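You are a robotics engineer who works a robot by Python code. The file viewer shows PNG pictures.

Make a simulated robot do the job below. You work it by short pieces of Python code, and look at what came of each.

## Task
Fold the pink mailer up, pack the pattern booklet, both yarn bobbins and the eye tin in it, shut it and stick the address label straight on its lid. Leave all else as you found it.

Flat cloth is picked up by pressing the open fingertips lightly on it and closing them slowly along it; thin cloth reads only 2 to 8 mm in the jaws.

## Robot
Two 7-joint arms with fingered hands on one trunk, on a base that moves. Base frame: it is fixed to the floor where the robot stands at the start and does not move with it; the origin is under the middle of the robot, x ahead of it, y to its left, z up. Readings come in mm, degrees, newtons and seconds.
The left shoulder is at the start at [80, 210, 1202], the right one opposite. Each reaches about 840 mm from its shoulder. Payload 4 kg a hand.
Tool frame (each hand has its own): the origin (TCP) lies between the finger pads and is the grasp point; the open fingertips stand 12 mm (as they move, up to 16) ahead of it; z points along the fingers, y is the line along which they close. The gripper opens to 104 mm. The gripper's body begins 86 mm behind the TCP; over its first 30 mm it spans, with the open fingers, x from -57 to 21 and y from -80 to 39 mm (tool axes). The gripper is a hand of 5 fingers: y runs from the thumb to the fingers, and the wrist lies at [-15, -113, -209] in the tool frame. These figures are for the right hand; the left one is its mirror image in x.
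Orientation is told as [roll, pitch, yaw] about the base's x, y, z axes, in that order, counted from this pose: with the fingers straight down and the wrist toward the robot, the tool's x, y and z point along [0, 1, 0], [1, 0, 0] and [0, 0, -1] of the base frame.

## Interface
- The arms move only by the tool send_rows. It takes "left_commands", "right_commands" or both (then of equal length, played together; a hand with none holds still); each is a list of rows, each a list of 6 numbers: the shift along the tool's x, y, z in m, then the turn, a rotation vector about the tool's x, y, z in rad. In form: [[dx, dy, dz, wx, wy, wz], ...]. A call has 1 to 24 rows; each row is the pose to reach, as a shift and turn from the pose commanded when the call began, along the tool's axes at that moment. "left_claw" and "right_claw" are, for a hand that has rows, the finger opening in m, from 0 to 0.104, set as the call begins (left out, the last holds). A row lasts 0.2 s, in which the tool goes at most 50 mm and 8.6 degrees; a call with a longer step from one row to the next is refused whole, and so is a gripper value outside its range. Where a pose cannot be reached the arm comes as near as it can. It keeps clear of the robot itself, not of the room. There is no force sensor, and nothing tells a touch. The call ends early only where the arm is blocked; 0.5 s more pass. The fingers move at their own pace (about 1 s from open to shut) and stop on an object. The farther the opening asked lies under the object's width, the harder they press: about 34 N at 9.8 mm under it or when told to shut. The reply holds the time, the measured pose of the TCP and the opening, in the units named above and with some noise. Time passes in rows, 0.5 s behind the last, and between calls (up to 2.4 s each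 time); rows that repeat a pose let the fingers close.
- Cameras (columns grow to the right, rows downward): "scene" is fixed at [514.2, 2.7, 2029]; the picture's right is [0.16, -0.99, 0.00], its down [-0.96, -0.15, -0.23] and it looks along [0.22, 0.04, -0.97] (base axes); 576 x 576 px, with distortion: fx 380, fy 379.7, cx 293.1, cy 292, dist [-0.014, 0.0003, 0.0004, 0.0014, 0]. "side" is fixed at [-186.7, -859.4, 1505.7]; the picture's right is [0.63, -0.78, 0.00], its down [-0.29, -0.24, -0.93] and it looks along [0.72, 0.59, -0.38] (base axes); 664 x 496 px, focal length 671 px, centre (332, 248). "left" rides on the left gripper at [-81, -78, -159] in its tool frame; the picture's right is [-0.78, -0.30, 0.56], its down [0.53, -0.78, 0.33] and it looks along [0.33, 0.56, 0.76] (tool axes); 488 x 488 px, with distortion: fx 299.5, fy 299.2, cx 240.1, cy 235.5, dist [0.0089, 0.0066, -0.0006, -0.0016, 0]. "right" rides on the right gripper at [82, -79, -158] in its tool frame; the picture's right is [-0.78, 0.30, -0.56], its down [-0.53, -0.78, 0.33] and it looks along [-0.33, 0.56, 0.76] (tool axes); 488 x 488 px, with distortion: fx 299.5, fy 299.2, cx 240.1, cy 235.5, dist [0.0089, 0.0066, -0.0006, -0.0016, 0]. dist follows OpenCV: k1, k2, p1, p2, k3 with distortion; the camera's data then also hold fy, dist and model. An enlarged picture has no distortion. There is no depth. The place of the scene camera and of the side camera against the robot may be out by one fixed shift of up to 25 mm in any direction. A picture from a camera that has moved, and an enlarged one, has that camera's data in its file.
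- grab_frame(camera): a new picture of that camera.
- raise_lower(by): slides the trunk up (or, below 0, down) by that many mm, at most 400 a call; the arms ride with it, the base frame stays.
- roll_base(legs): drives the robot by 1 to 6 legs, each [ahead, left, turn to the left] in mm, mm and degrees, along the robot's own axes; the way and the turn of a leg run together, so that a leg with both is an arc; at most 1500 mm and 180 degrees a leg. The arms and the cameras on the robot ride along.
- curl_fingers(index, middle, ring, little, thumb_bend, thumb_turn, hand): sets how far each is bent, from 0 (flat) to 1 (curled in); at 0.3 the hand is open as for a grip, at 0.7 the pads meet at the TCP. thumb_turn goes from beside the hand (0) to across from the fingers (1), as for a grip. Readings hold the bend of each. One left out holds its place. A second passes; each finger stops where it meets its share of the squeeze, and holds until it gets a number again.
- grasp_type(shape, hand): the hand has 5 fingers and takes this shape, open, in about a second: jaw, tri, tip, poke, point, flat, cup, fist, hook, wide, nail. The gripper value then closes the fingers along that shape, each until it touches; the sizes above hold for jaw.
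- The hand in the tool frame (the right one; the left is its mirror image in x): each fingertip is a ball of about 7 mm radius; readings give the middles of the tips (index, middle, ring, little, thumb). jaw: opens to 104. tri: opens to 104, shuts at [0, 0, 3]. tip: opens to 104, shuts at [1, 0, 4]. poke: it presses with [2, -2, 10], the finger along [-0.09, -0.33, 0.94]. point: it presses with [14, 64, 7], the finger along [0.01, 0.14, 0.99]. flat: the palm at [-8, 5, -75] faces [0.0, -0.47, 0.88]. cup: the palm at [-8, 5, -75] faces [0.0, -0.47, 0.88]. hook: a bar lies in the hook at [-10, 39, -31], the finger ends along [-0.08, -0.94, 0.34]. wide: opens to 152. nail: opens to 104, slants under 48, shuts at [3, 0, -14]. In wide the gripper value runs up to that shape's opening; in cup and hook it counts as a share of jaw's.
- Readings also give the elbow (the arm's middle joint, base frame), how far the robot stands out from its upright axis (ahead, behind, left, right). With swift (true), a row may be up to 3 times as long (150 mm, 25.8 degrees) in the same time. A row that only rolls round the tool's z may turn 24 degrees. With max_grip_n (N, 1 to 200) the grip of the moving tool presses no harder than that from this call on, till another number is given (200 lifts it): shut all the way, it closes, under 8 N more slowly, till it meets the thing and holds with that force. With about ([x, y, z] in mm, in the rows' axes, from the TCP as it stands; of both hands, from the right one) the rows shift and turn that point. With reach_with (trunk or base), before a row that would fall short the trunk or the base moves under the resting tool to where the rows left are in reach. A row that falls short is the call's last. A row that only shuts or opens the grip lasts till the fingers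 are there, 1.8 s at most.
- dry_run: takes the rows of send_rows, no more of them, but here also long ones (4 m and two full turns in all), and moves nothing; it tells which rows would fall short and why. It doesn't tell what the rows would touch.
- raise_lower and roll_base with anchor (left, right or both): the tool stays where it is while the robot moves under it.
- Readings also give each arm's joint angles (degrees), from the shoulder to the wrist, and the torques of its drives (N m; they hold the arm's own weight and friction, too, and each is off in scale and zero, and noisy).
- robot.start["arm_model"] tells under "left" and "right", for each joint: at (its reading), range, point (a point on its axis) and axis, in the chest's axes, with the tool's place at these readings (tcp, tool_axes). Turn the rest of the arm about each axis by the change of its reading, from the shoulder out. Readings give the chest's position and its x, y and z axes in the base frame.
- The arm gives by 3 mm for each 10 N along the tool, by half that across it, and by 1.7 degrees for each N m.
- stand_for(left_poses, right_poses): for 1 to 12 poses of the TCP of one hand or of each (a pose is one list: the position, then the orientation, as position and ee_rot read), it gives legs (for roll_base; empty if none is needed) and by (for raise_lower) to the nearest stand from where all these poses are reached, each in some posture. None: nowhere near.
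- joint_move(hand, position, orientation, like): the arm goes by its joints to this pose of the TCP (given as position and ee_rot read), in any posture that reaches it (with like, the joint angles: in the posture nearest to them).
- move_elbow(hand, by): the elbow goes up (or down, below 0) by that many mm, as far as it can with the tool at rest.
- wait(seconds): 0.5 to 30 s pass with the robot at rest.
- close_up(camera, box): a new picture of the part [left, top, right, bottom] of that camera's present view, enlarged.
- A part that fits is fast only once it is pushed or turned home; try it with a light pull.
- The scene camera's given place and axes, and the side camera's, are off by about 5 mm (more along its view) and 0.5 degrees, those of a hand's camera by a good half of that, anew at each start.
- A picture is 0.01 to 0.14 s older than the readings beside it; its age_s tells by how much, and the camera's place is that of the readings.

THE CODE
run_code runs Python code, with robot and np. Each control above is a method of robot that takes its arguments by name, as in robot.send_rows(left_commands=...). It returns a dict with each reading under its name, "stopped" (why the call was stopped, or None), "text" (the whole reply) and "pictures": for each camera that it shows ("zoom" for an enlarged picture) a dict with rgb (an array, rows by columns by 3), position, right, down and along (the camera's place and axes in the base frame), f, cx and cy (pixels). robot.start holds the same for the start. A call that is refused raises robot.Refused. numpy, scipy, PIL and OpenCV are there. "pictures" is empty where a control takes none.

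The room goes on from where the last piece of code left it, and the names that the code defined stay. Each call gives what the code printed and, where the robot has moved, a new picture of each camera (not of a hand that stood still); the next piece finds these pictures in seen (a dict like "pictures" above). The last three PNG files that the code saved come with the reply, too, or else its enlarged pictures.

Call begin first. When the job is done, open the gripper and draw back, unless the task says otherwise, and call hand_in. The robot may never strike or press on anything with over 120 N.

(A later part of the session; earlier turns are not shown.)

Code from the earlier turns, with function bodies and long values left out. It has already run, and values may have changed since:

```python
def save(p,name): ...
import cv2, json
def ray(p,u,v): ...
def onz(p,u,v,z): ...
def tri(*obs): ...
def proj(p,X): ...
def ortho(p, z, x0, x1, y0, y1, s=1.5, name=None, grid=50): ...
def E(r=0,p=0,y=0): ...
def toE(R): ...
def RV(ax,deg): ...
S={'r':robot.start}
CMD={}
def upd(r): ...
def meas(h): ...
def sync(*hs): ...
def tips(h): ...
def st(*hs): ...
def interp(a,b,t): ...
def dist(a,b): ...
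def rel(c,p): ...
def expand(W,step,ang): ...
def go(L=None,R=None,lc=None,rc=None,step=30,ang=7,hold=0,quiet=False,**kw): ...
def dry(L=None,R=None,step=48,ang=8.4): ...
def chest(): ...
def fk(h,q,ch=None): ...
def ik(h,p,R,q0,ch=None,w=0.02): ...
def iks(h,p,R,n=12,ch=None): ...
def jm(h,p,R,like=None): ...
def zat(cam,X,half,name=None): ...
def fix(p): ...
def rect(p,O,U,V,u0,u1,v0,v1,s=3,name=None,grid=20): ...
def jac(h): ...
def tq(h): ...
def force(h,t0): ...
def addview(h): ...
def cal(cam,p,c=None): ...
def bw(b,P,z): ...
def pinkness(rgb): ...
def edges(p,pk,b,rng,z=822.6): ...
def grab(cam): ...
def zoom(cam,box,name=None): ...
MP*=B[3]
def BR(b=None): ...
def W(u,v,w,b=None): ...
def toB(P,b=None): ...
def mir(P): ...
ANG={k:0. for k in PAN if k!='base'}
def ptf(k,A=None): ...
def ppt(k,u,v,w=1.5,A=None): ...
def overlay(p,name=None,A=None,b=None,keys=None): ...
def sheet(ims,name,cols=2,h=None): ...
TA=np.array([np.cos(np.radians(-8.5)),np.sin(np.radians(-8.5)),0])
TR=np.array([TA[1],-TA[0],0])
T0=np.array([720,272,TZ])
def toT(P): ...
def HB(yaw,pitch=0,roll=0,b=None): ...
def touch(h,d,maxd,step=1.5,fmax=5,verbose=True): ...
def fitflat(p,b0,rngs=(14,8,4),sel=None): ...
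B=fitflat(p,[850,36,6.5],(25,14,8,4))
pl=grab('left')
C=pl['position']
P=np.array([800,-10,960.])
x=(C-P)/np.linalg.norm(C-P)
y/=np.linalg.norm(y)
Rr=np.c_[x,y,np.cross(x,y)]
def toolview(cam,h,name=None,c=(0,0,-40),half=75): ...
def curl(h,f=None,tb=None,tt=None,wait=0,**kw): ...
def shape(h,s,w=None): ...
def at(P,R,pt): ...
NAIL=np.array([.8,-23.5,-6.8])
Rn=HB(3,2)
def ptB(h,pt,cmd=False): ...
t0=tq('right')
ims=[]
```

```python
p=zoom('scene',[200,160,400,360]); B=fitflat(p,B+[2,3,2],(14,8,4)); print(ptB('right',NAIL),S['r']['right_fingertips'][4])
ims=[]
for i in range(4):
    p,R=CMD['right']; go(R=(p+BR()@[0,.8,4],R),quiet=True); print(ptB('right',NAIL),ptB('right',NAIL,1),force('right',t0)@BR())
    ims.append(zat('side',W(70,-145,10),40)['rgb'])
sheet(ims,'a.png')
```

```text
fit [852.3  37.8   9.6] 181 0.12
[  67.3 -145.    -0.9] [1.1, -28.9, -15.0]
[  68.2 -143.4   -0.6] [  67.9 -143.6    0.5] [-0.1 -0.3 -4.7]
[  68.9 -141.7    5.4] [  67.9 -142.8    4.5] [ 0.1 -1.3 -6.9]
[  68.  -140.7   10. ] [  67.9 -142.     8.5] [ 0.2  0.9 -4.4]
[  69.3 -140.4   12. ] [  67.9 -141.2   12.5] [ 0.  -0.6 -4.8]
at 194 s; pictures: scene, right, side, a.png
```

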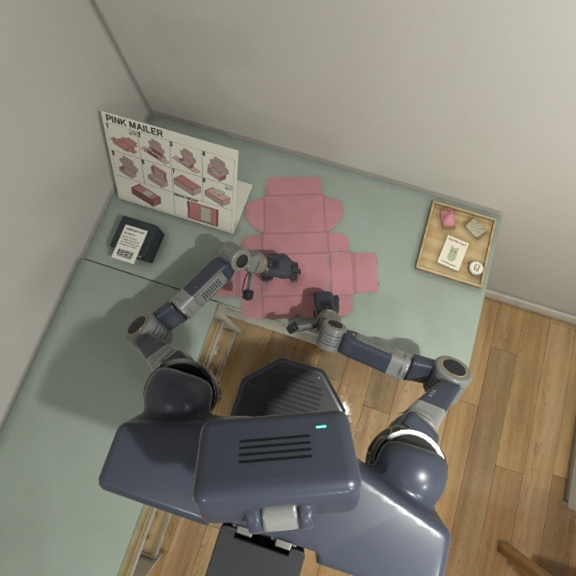

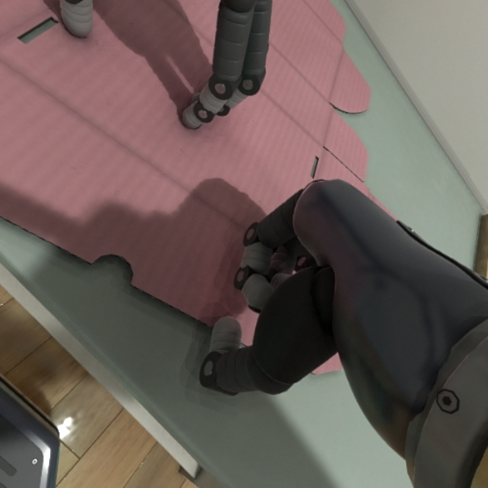

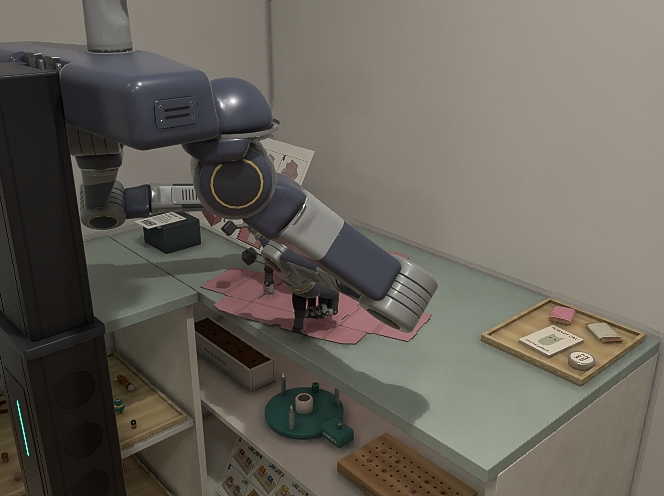

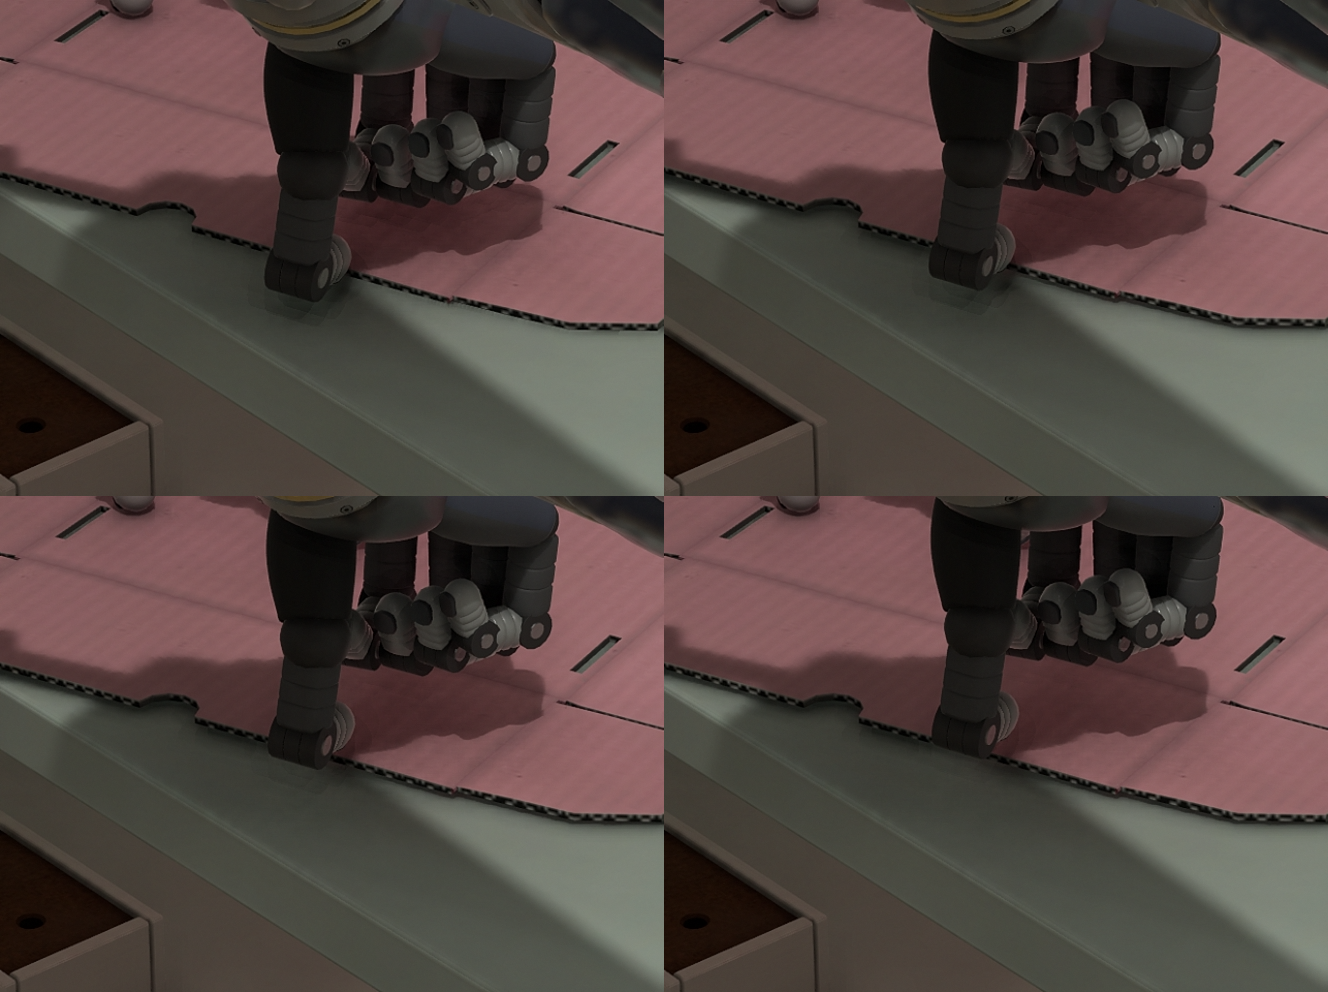

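```python
p,R=CMD['right']; go(R=(p+BR()@[0,-25,10],R))
p=zoom('scene',[200,160,400,360]); B=fitflat(p,B,(8,4))
a=zat('side',W(90,-145,0),25); b=zat('right',W(40,-145,0),45); c=zat('right',W(-60,-145,0),45); d=zat('left',W(0,-145,0),45)
sheet([overlay(a),overlay(b),c['rgb'],d['rgb']],'a.png')
```

```text
right pos [722.8 -53.3 834.9] rot [-0.1  1.8  9.9] err [0.  0.2 0.3] aerr [-0.1 -0.2 -0.4] w 16.7 q [  32.   48. -114.  105.    9.  -72.   74.]
fit [853.8  38.3  10.3] 182 0.11
at 195 s; pictures: scene, right, side, a.png
```

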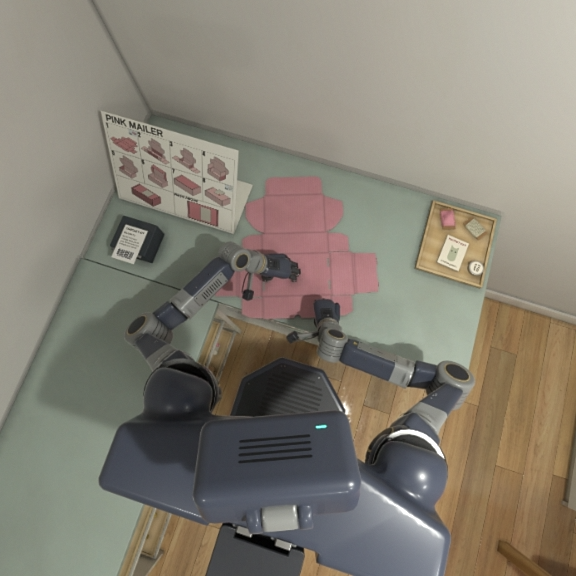

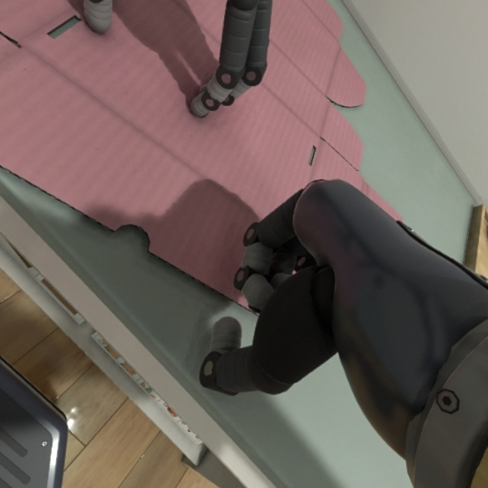

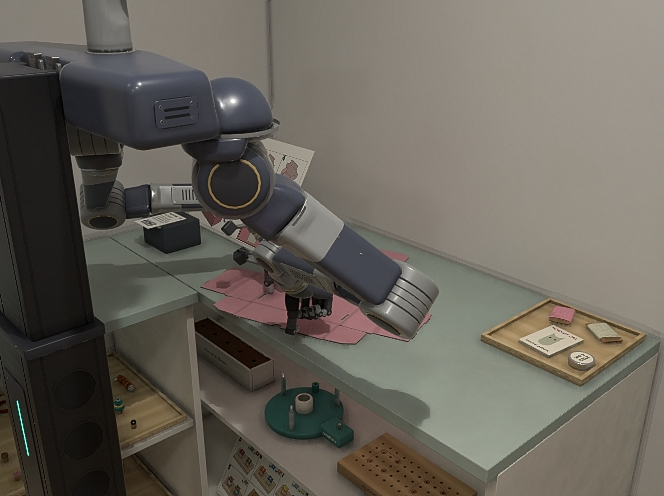

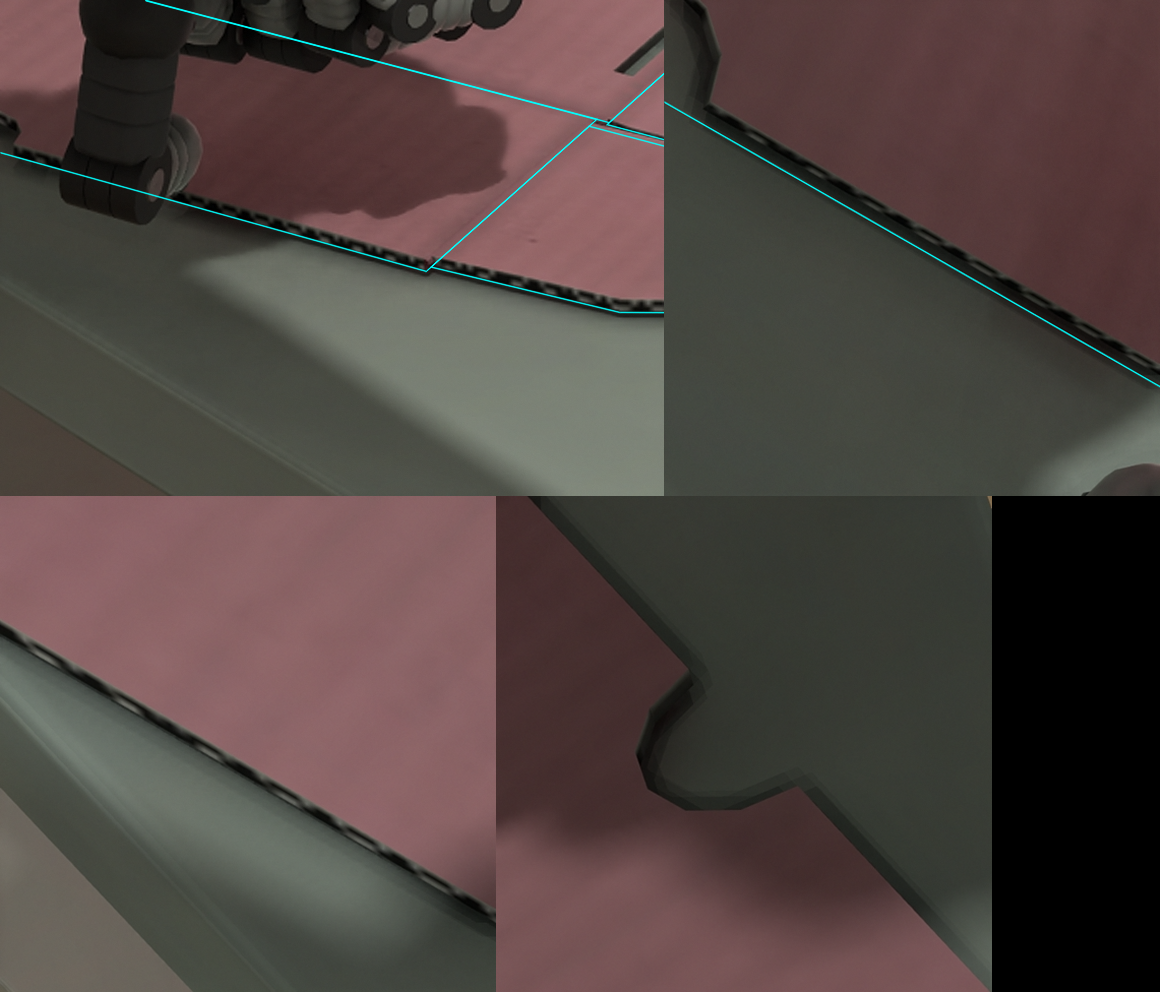

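```python
Rn=HB(0,2)
go(R=[at(W(50,-154,8),Rn,NAIL),at(W(50,-154,-2),Rn,NAIL)])
ims=[]
for v,w in [(-146,-2),(-142.5,-2),(-142,3),(-141.5,7),(-140.5,12),(-139,18)]:
    go(R=at(W(50,v,w),Rn,NAIL),quiet=True,step=3); print(ptB('right',NAIL))
    ims.append(overlay(zat('side',W(70,-145,10),35),keys=['F','fer']))
sheet(ims,'a.png',3,400)
```

```text
right pos [734.8 -34.8 811.2] rot [-0.2  1.8 10. ] err [0.5 0.3 1.1] aerr [-0.2 -0.2 -0.3] w 16.2 q [  27.   46. -111.   98.    8.  -69.   75.]
[  49.8 -146.3   -0.2]
[  50.3 -144.9    0.4]
[  50.1 -142.2    1.9]
[  51.1 -140.4    6.5]
[  49.8 -138.1    9.8]
[  49.6 -138.7   17. ]
at 200 s; pictures: scene, right, side, a.png
```

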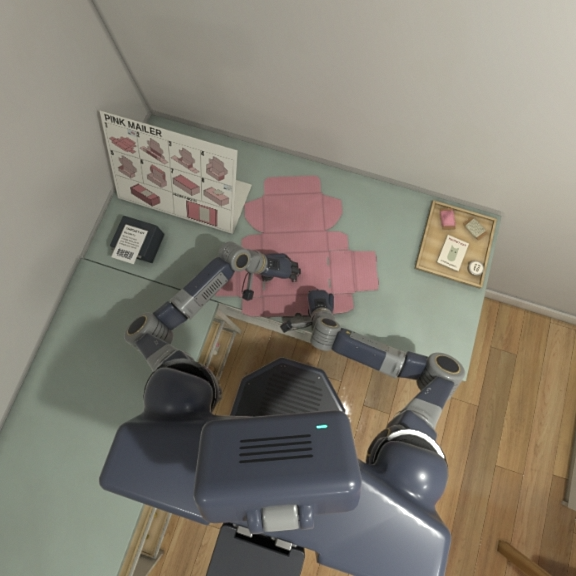

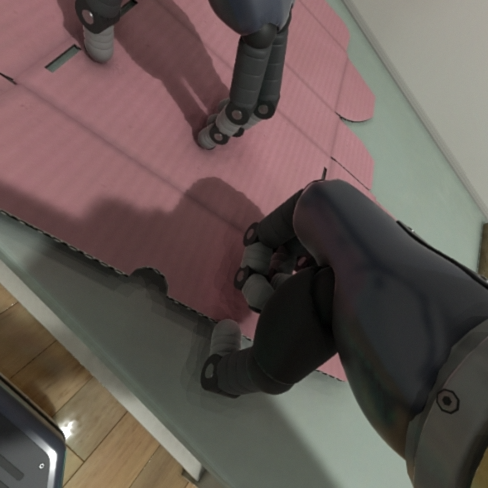

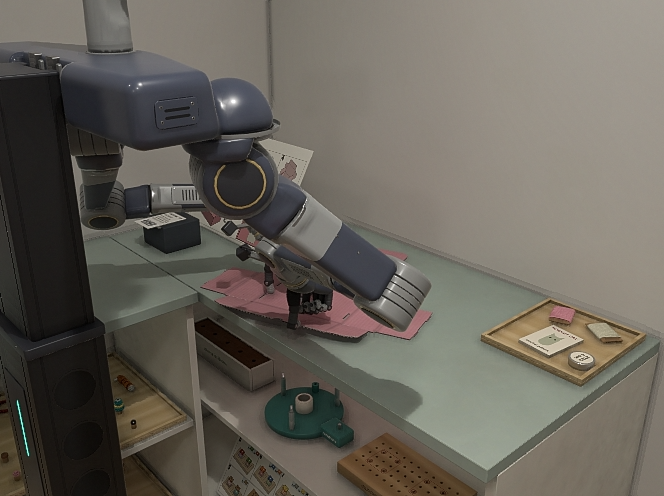

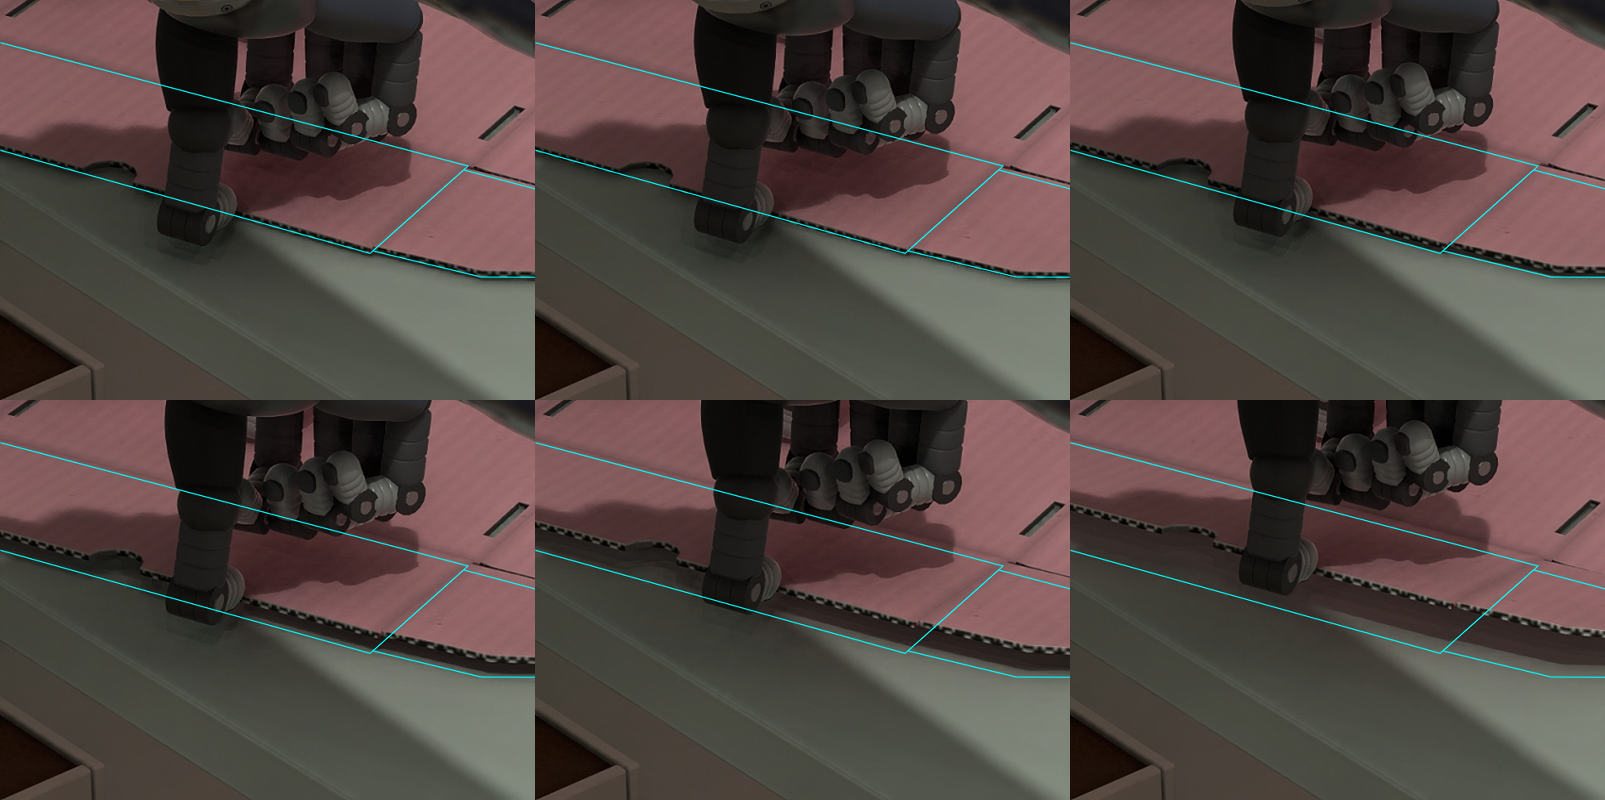

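```python
SELB=MP[:,1]>-73
p=zoom('scene',[200,160,400,360]); B=fitflat(p,B,(10,6,4),SELB); print(ptB('right',NAIL),ptB('right',NAIL,1))
n=ptB('right',NAIL,1); a0=np.degrees(np.arctan2(n[2]-1.5,-n[1]-71.9)); r0=np.hypot(n[2]-1.5,-n[1]-71.9); print(a0,r0)
path=[at(W(n[0],-71.9-(r0-.04*(a-a0))*np.cos(np.radians(a)),1.5+(r0-.04*(a-a0))*np.sin(np.radians(a))),Rn,NAIL) for a in np.linspace(a0+3,40,9)]
go(R=path)
ANG['F']=40; ims=[overlay(zat('side',W(70,-125,20),55),keys=['F','fer','base'])]
p,R=CMD['right']; go(R=(p+BR()@[0,-30,-5],R),step=8)
ims.append(overlay(zat('side',W(70,-125,20),55),keys=['F','fer','base']))
upd(robot.wait(seconds=5)); ims.append(overlay(zat('side',W(70,-125,20),55),keys=['F','fer','base']))
sheet(ims,'a.png',2)
```

```text
fit [856.8  38.6  11.1] 137 0.11
[  47.4 -142.4   17. ] [  47.8 -142.7   18. ]
13.119326871156183 72.6936826517106
right pos [763.5 -30.7 857.9] rot [-0.1  1.8 10. ] err [-1.2 -1.4 -1.7] aerr [-0.1 -0.2 -0.3] w 18.5 q [  22.   51. -102.  100.   16.  -73.   70.]
right pos [738.6 -34.3 855.2] rot [-0.1  1.8 10.1] err [3.4 0.8 0.6] aerr [-0.1 -0.2 -0.2] w 16.5 q [  26.   49. -107.  104.   13.  -75.   73.]
at 209 s; pictures: scene, right, side, a.png
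```

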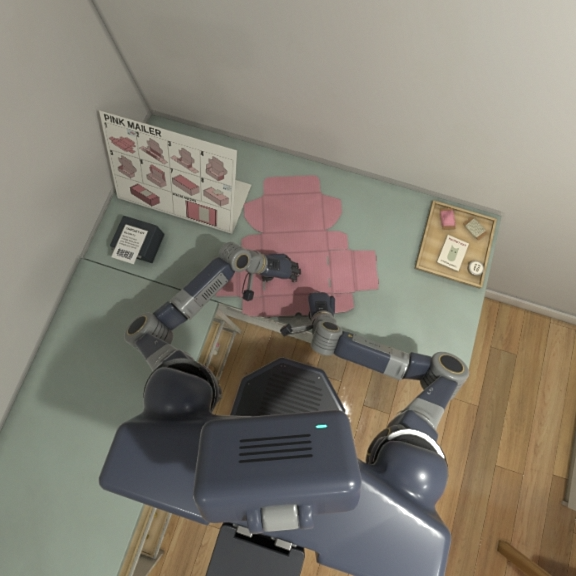

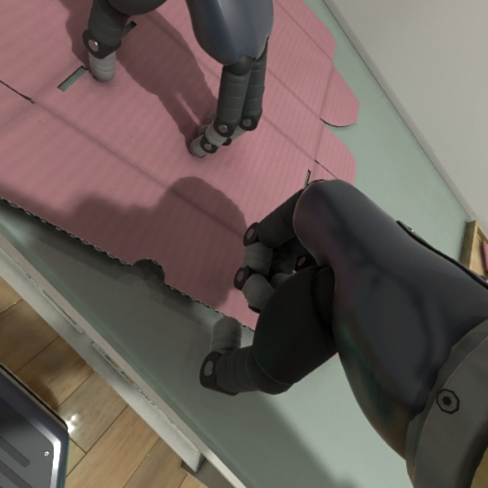

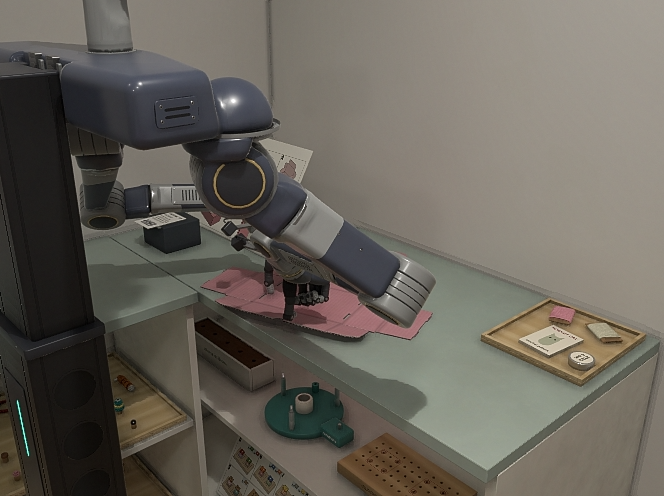

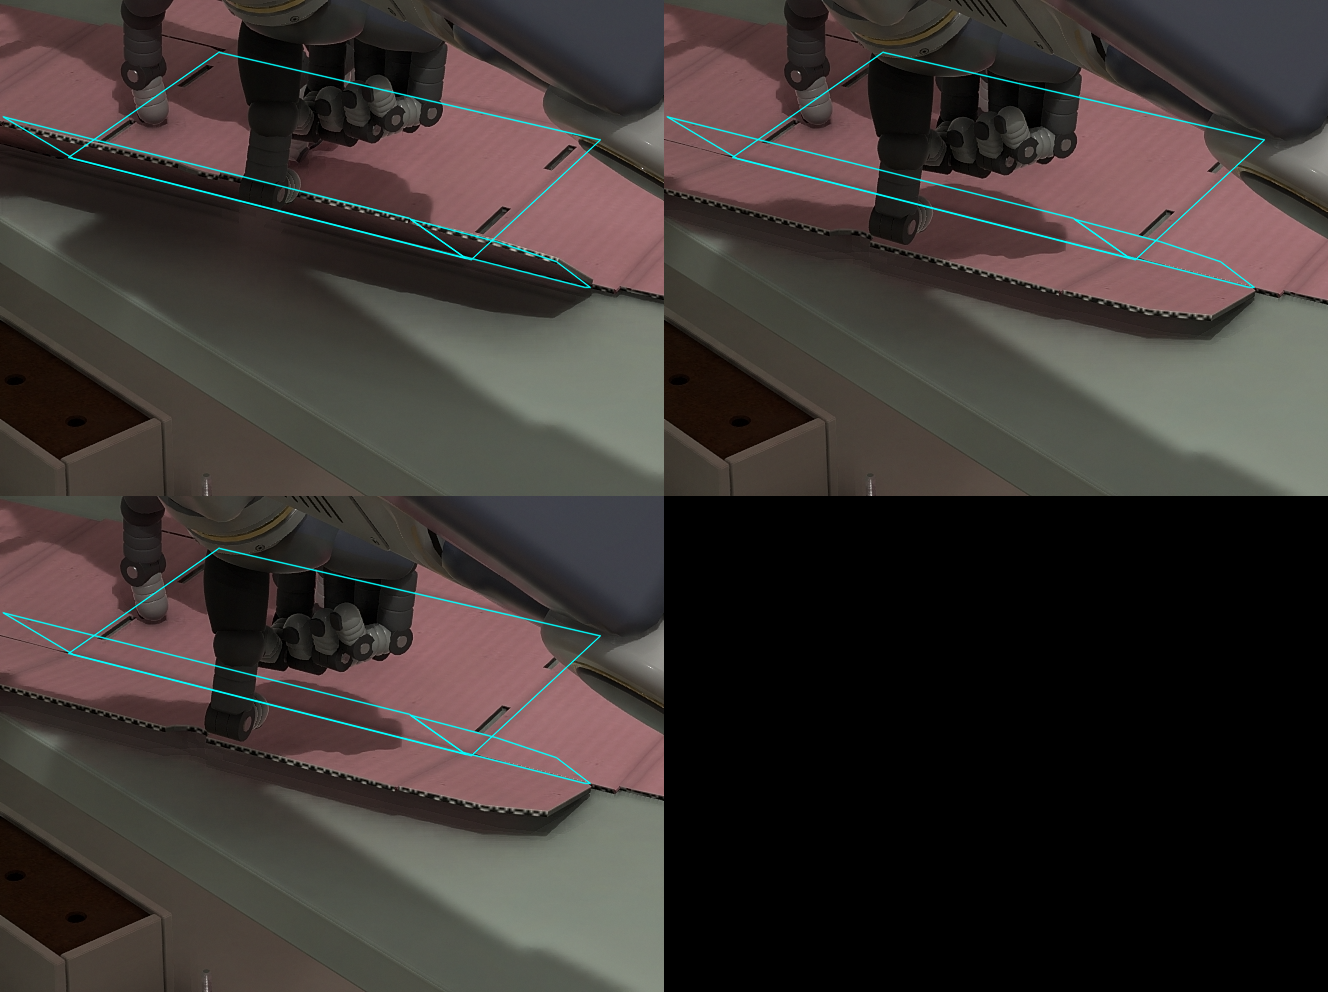

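```python
def fitang(p,k,uv,px,w=1.5,kp=None,rng=(-10,200)):
    best=min(((np.linalg.norm(proj(p,W(*ppt(kp or k,*uv,w,{**ANG,k:a})))-px),a) for a in np.arange(*rng,.5)))
    ANG[k]=best[1]; print(k,best[1],'res',round(best[0],1)); return best[1]
pz=zat('side',W(70,-125,20),55); fitang(pz,'F',(154,-142),(547,317))
p,R=CMD['left']; go(L=[(p+[0,0,20],R),(W(-55,5,30),HB(-85,-1)),(W(-55,5,18),HB(-85,-1)),(W(-55,5,10.5),HB(-85,-1))],step=10)
TH=np.array([.8,-28.3,-15.2])
def arcF(a,r,off=8.7):
    a=np.radians(a); return (-71.9-r*np.cos(a)-off*np.sin(a),1.5+r*np.sin(a)-off*np.cos(a))
path=[at(W(50,-160,8),Rn,TH),at(W(50,-143,8),Rn,TH),at(W(50,-137,12),Rn,TH)]
for a in range(25,118,6): path.append(at(W(50,*arcF(a,60)),HB(0,2-min(17,(a-20)*.25)),TH))
path.append(at(W(50,*arcF(117,60)),HB(0,-15),TH))
go(R=path,step=10)
ANG['F']=117; ims=[overlay(zat('side',W(70,-75,40),65),keys=['F','fer','base'])]
go(R=[at(W(50,*arcF(a,60)),HB(0,-15),TH) for a in (110,100,90,80,70)]+[at(W(50,-130,80),HB(0,-10),TH)])
ANG['F']=90; pz=zat('side',W(70,-75,40),65); ims.append(overlay(pz,keys=['F','fer','base']))
sheet(ims,'a.png',2)
```

```text
F 14.5 res 66.4
left pos [850.3  93.9 834.3] rot [ -0.2  -0.8 -73.8] err [-0.8  0.4  4.1] aerr [0.1 0.2 0.1] w 69.8 q [ 60.  46. -88.  81.  76. -59. -52.]
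right pos [846.1 -15.6 873.9] rot [  0.1 -15.2  11. ] err [ 0.2 -0.3  2.6] aerr [ 0.1 -0.2 -0.1] w 17.0 q [  20.   51. -101.   91.   -1.  -61.   77.]
right pos [769.8 -31.  891.4] rot [  0.1 -10.   11.1] err [ 0.8 -0.6  1.8] aerr [0.1 0.  0. ] w 16.7 q [  27.   50. -107.  107.    1.  -73.   76.]
at 219 s; pictures: scene, right, left, side, a.png
```

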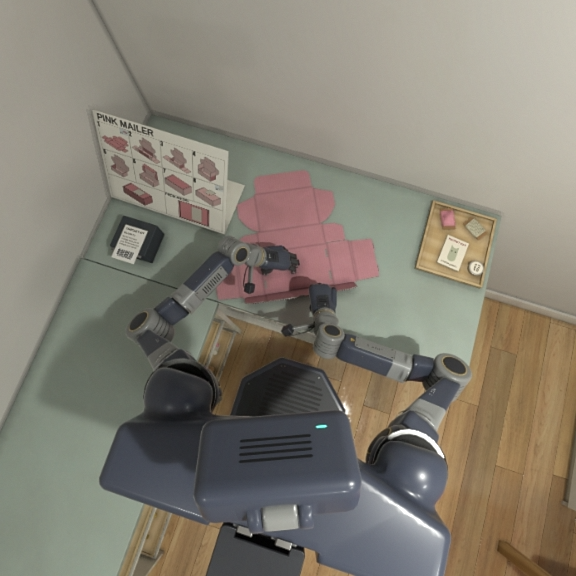

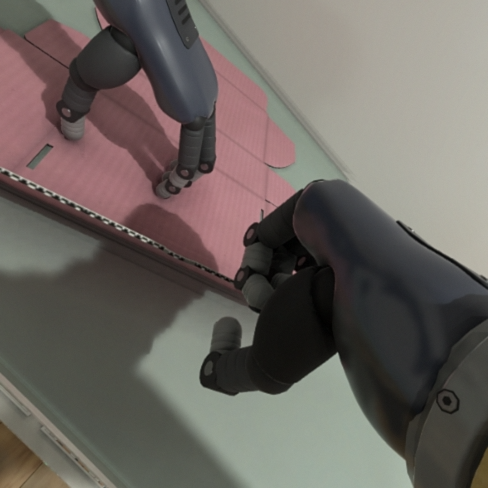

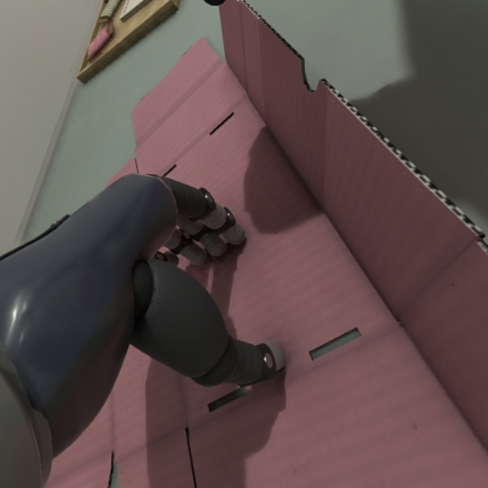

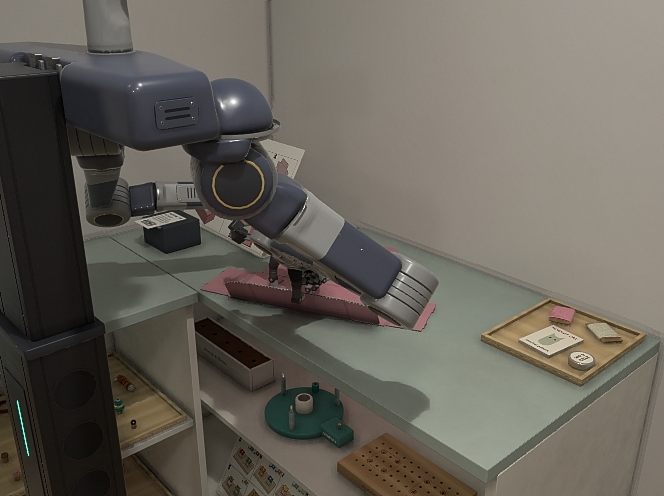

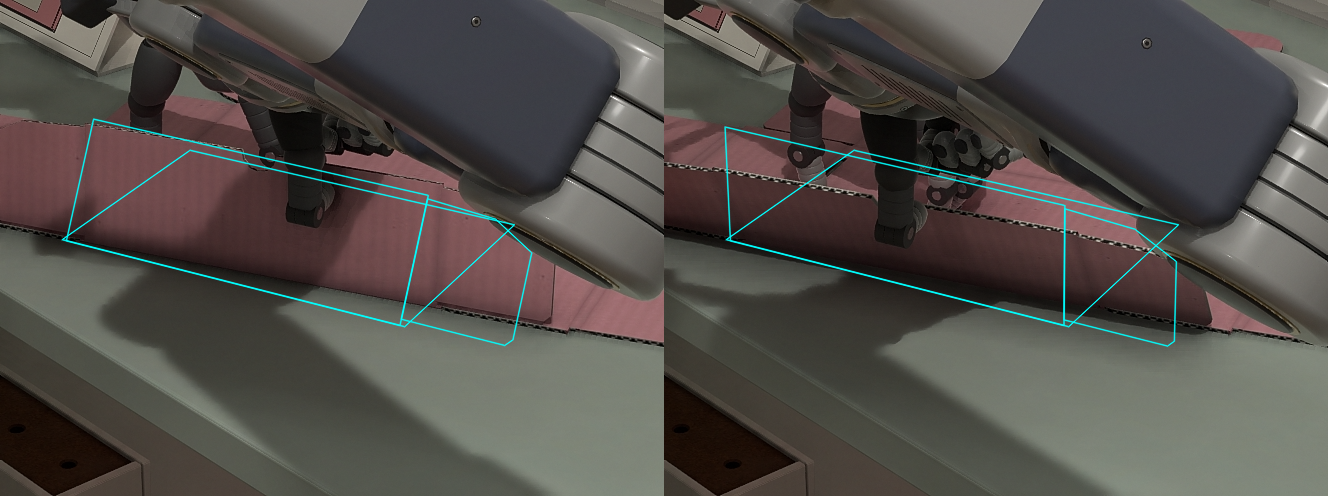

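```python
go(R=([700,-260,950],E(0,0,20)))
p=zoom('scene',[190,150,400,360]); B=fitflat(p,[875,45,18],(25,14,8,4),SELB); ANG['F']=55
a=overlay(p); pz=zat('side',W(70,-75,40),65); b=overlay(pz,keys=['F','fer','base']); sheet([a,b],'a.png')
pc0=cal('scene',robot.start['pictures']['scene']); pc=grab('scene')
sheet([cv2.resize(q['rgb'][100:250,85:265],None,fx=4,fy=4,interpolation=cv2.INTER_CUBIC) for q in (pc0,pc)],'b.png')
```

```text
right pos [ 699.5 -259.5  949.2] rot [-0.1 -0.5 19.7] err [-0.5  0.5 -0.8] aerr [ 0.1 -0.5 -0.3] w 16.7 q [  75.   93. -121.  126.   43.  -33.   47.]
fit [872.9  41.2  17.4] 135 0.11
at 222 s; pictures: scene, right, side, a.png, b.png
```

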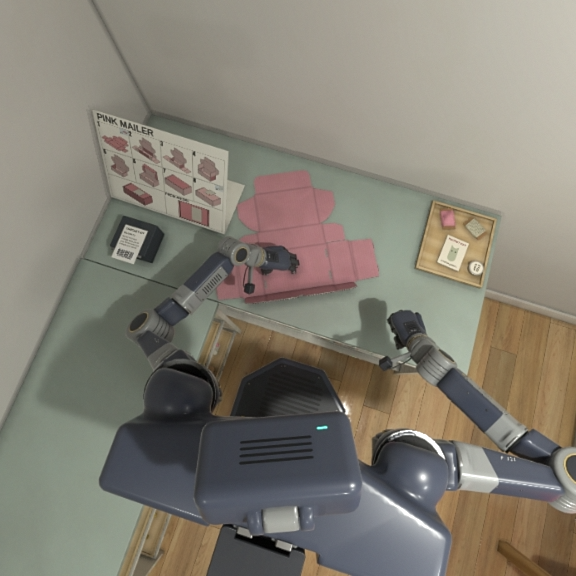

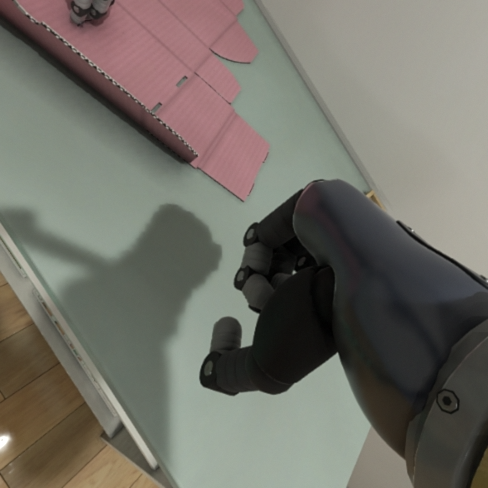

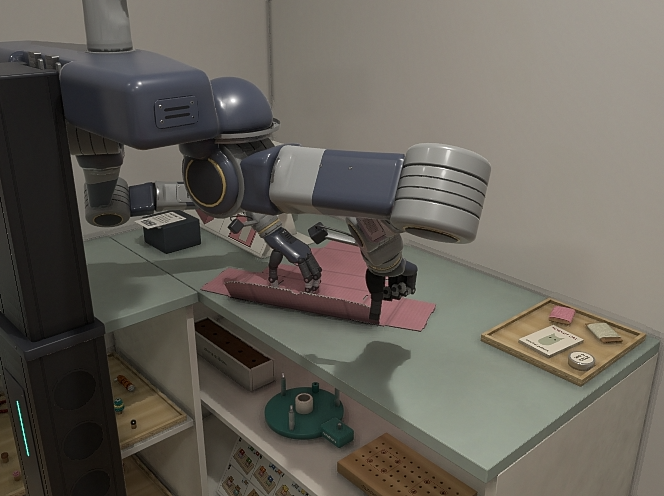

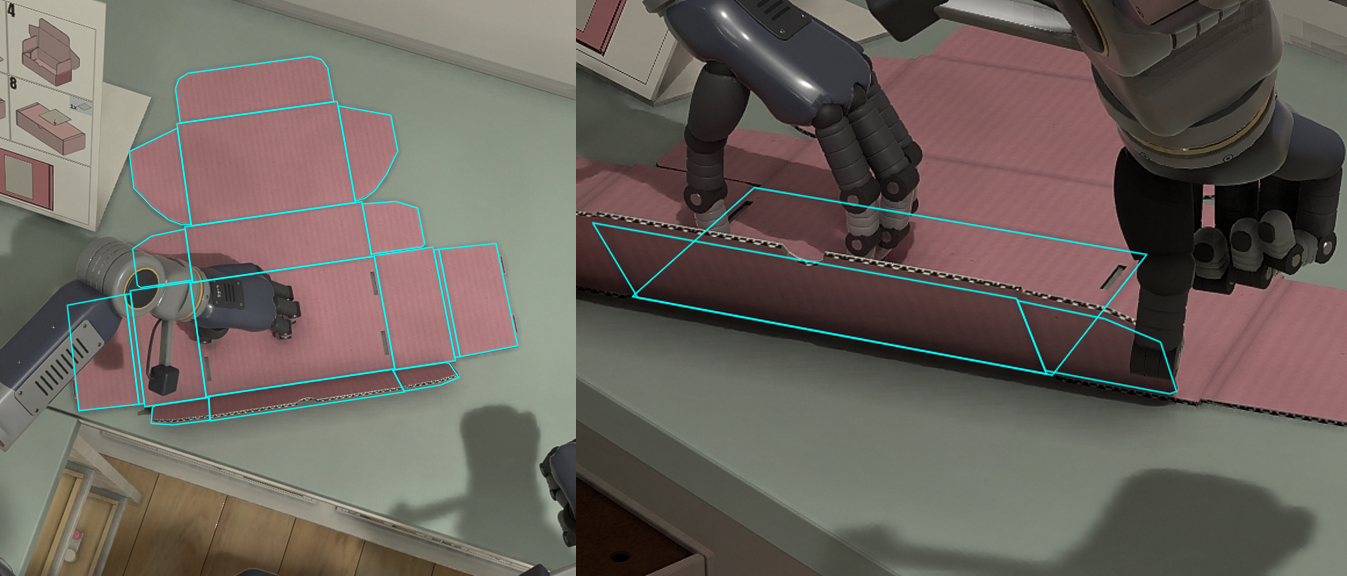

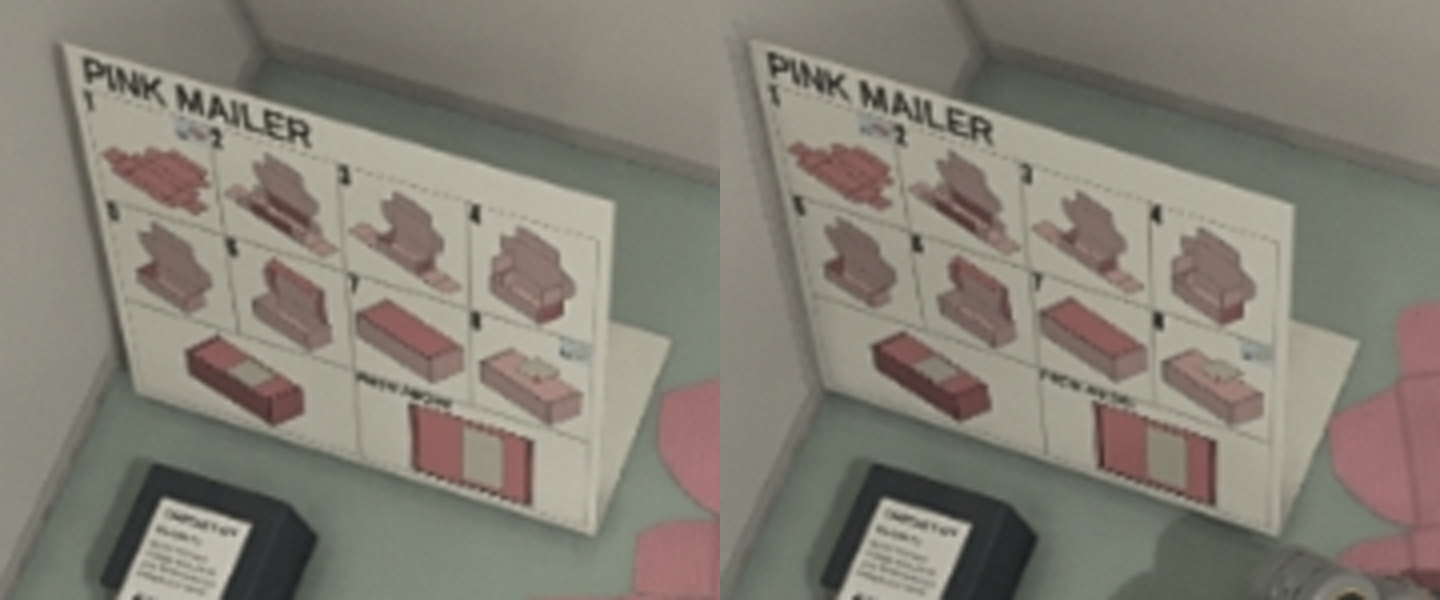

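```python
ANG['F']=62
p,R=CMD['left']; go(L=[(p+[0,0,90],R),([720,300,960],E(0,0,-50))])
shape('right','jaw',60)
G=ppt('F',35,-122); Rg=HB(0,-22)
go(R=[(W(*G)-Rg[:,2]*90,Rg),(W(*G),Rg)])
go(rc=0,hold=3,max_grip_n=25); print(S['r']['right_fingertips'])
sheet([zat('right',W(*G),90)['rgb'],zat('side',W(*G),70)['rgb']],'a.png')
```

```text
left pos [719.4 300.8 959.3] rot [ -0.2   0.  -50.2] err [-0.6  0.8 -0.7] aerr [-0.1  0.2 -0.2] w 72.1 q [ 107.   28.  -64.  114.   66. -105.  -55.]
right jaw [[5.9, 37.6, 3.5], [-11.8, 36.9, 4.0], [-26.9, 38.1, -0.3], [-41.7, 39.8, -12.2], [-0.4, -37.4, 2.7]]
right pos [794.6 -21.6 865.4] rot [ -0.3 -22.2  17.2] err [ 1.9 -1.4  0.9] aerr [-0.2 -0.3 -0.3] w 59.6 q [  37.   40. -114.  100.  -21.  -55.   75.]
right pos [794.5 -21.6 865.5] rot [ -0.4 -22.3  17.3] err [ 1.8 -1.4  1. ] aerr [-0.3 -0.4 -0.2] w 0.0 q [  37.   40. -114.  100.  -21.  -55.   75.]
[[8.2, 2.9, 3.8], [-10.8, 3.9, 1.6], [-28.7, 2.8, -0.3], [-41.5, 1.9, -11.7], [1.0, -9.5, 1.1]]
at 235 s; pictures: scene, right, left, side, a.png
```

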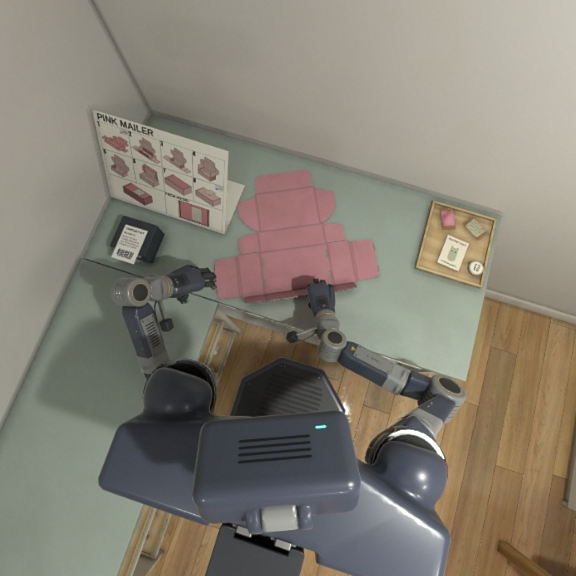

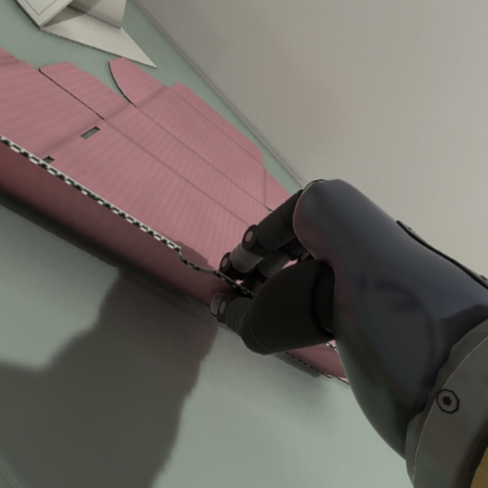

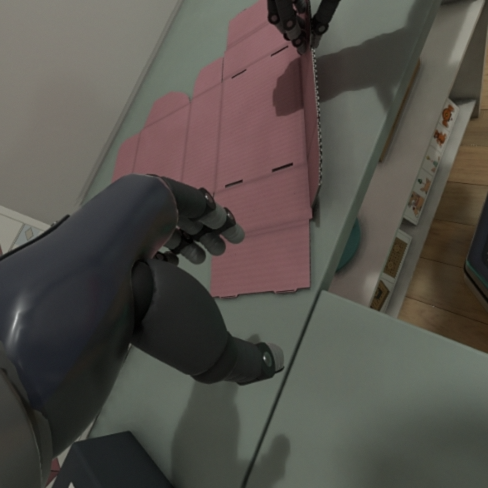

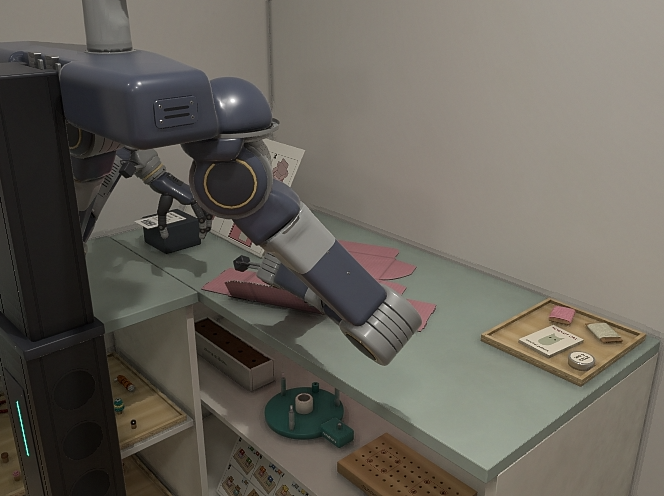

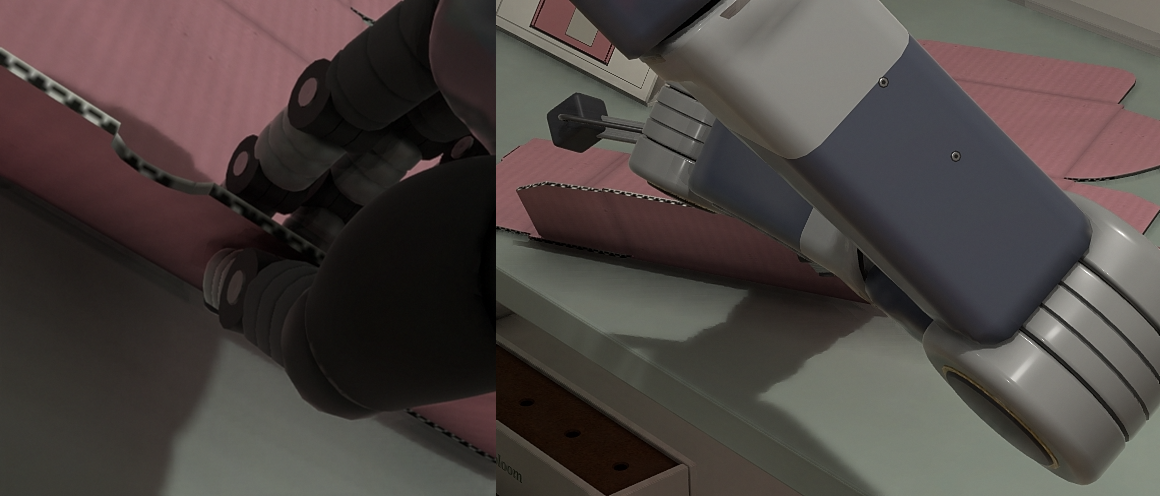

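```python
def carry(h,b1,lift=0,n=14):
    p,R=CMD[h]; pb=toB(p); Rb=BR().T@R; out=[]
    for t in np.linspace(0,1,n+1)[1:]:
        b=B+(np.array(b1)-B)*t; out.append((W(*pb,b)+[0,0,lift*min(1,4*t,4*(1-t))],BR(b)@Rb))
    return out
Pt=T0+TA*150+TR*310; B1=np.array([Pt[0],Pt[1],-8.5])
go(R=carry('right',B1,1,20))
p=zoom('scene',[210,160,420,370]); B=fitflat(p,B1,(25,14,8,4),SELB); overlay(p,'a.png'); print(toT(W(0,0,0)))
```

```text
right pos [724.8 -76.8 865.2] rot [  0.2 -22.5  -8.7] err [1.2 0.2 0.7] aerr [ 0.1 -0.5 -0.1] w 0.0 q [  48.   29. -130.  108.  -38.  -85.   89.]
fit [824.1 -60.9 -11.3] 164 0.16
[313.9 152.2   0. ]
at 240 s; pictures: scene, right, side, a.png
```

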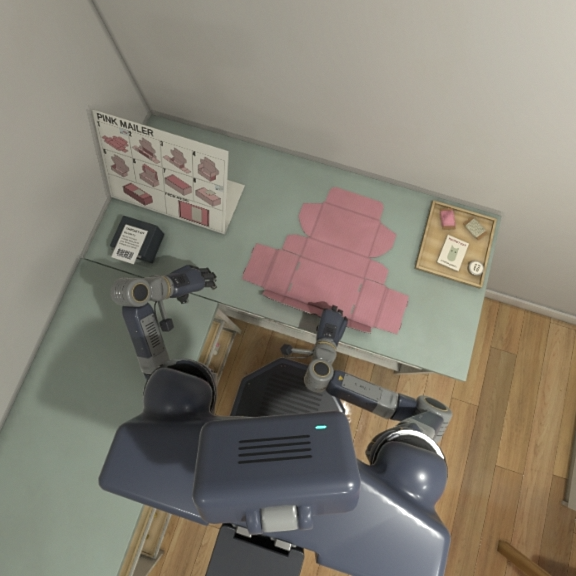

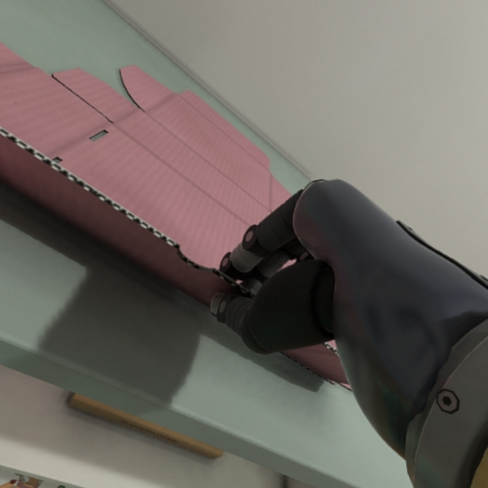

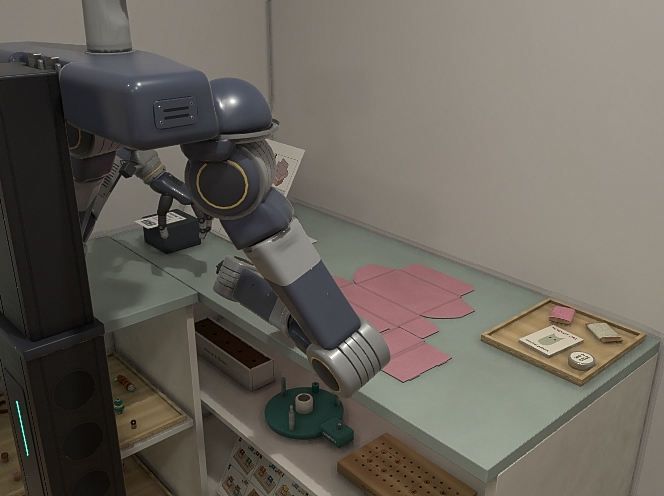

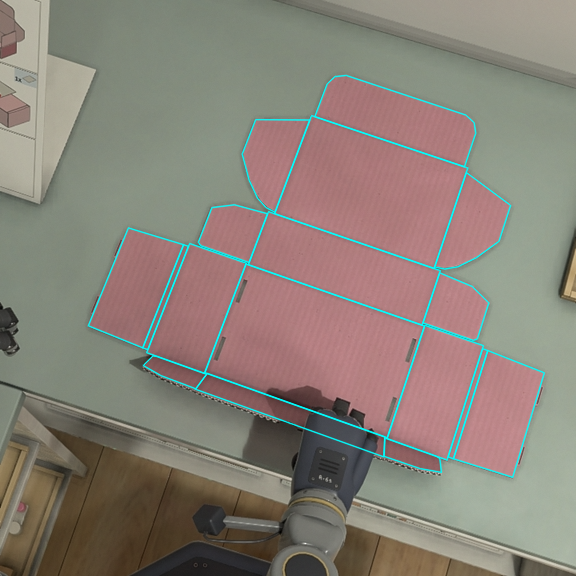

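```python
go(rc=50,hold=1,max_grip_n=200,quiet=True)
p,R=CMD['right']; go(R=[(p-R[:,2]*60,R),(W(120,-200,150),HB(15,0))])
p=zoom('scene',[210,160,420,370]); B=fitflat(p,B,(8,4),SELB)
go(L=[(W(-200,15,140),HB(-70))],lc=104)
go(L=[(W(-35,20,90),HB(-85,-1)),(W(-35,20,18),HB(-85,-1))])
go(L=(W(-35,20,5),HB(-85,-1)),step=3)
print(toB(tips('left')),S['r']['left_elbow'])
curl('right',f=[0,0.03,0,0],tb=.3,tt=.97,wait=1)
pz=zat('side',W(70,-75,40),65); overlay(pz,'a.png',keys=['F','fer','base']);
```

```text
right pos [ 613.1 -132.   964.7] rot [-0.3 -2.4  2.6] err [ 8.7  7.2 -5. ] aerr [-0.2 -2.4 -1.1] w 49.2 q [  63.   42. -129.  144.   -5.  -99.   68.]
fit [824.2 -60.8 -11.4] 164 0.16
left pos [876.7 131.4 959.6] rot [ -0.2  -0.3 -81.6] err [-1.7 -0.9 -0.1] aerr [-0.3  0.2 -0.2] w 97.7 q [ 51.  50. -59.  82.  76. -88. -56.]
left pos [850.  -31.6 838.1] rot [  0.1  -1.1 -96.5] err [-0.7 -1.1  0.4] aerr [-0.1 -0.1 -0.1] w 97.7 q [ 27.  44. -66.  67.  73. -70. -65.]
left pos [850.4 -31.1 832.8] rot [  0.3  -1.7 -96.3] err [-0.3 -0.6  8.1] aerr [-0.7 -0.2  0.1] w 97.1 q [ 27.  43. -65.  65.  74. -69. -67.]
[[ 24.8  17.7  12. ]
 [ 23.5  35.4  12.7]
 [ 22.3  52.5  14.6]
 [ 18.5  67.7  33.7]
 [-94.1  15.   10.7]] [645.3, 273.2, 1035.1]
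right [0.0, 0.03, 0.01, 0.01, 0.3, 0.96] [[11.6, 95.9, -24.3], [-11.3, 101.7, -16.3], [-31.9, 97.0, -23.5], [-53.6, 75.9, -35.9], [5.1, -59.7, 2.2]]
at 252 s; pictures: scene, right, left, side, a.png
```

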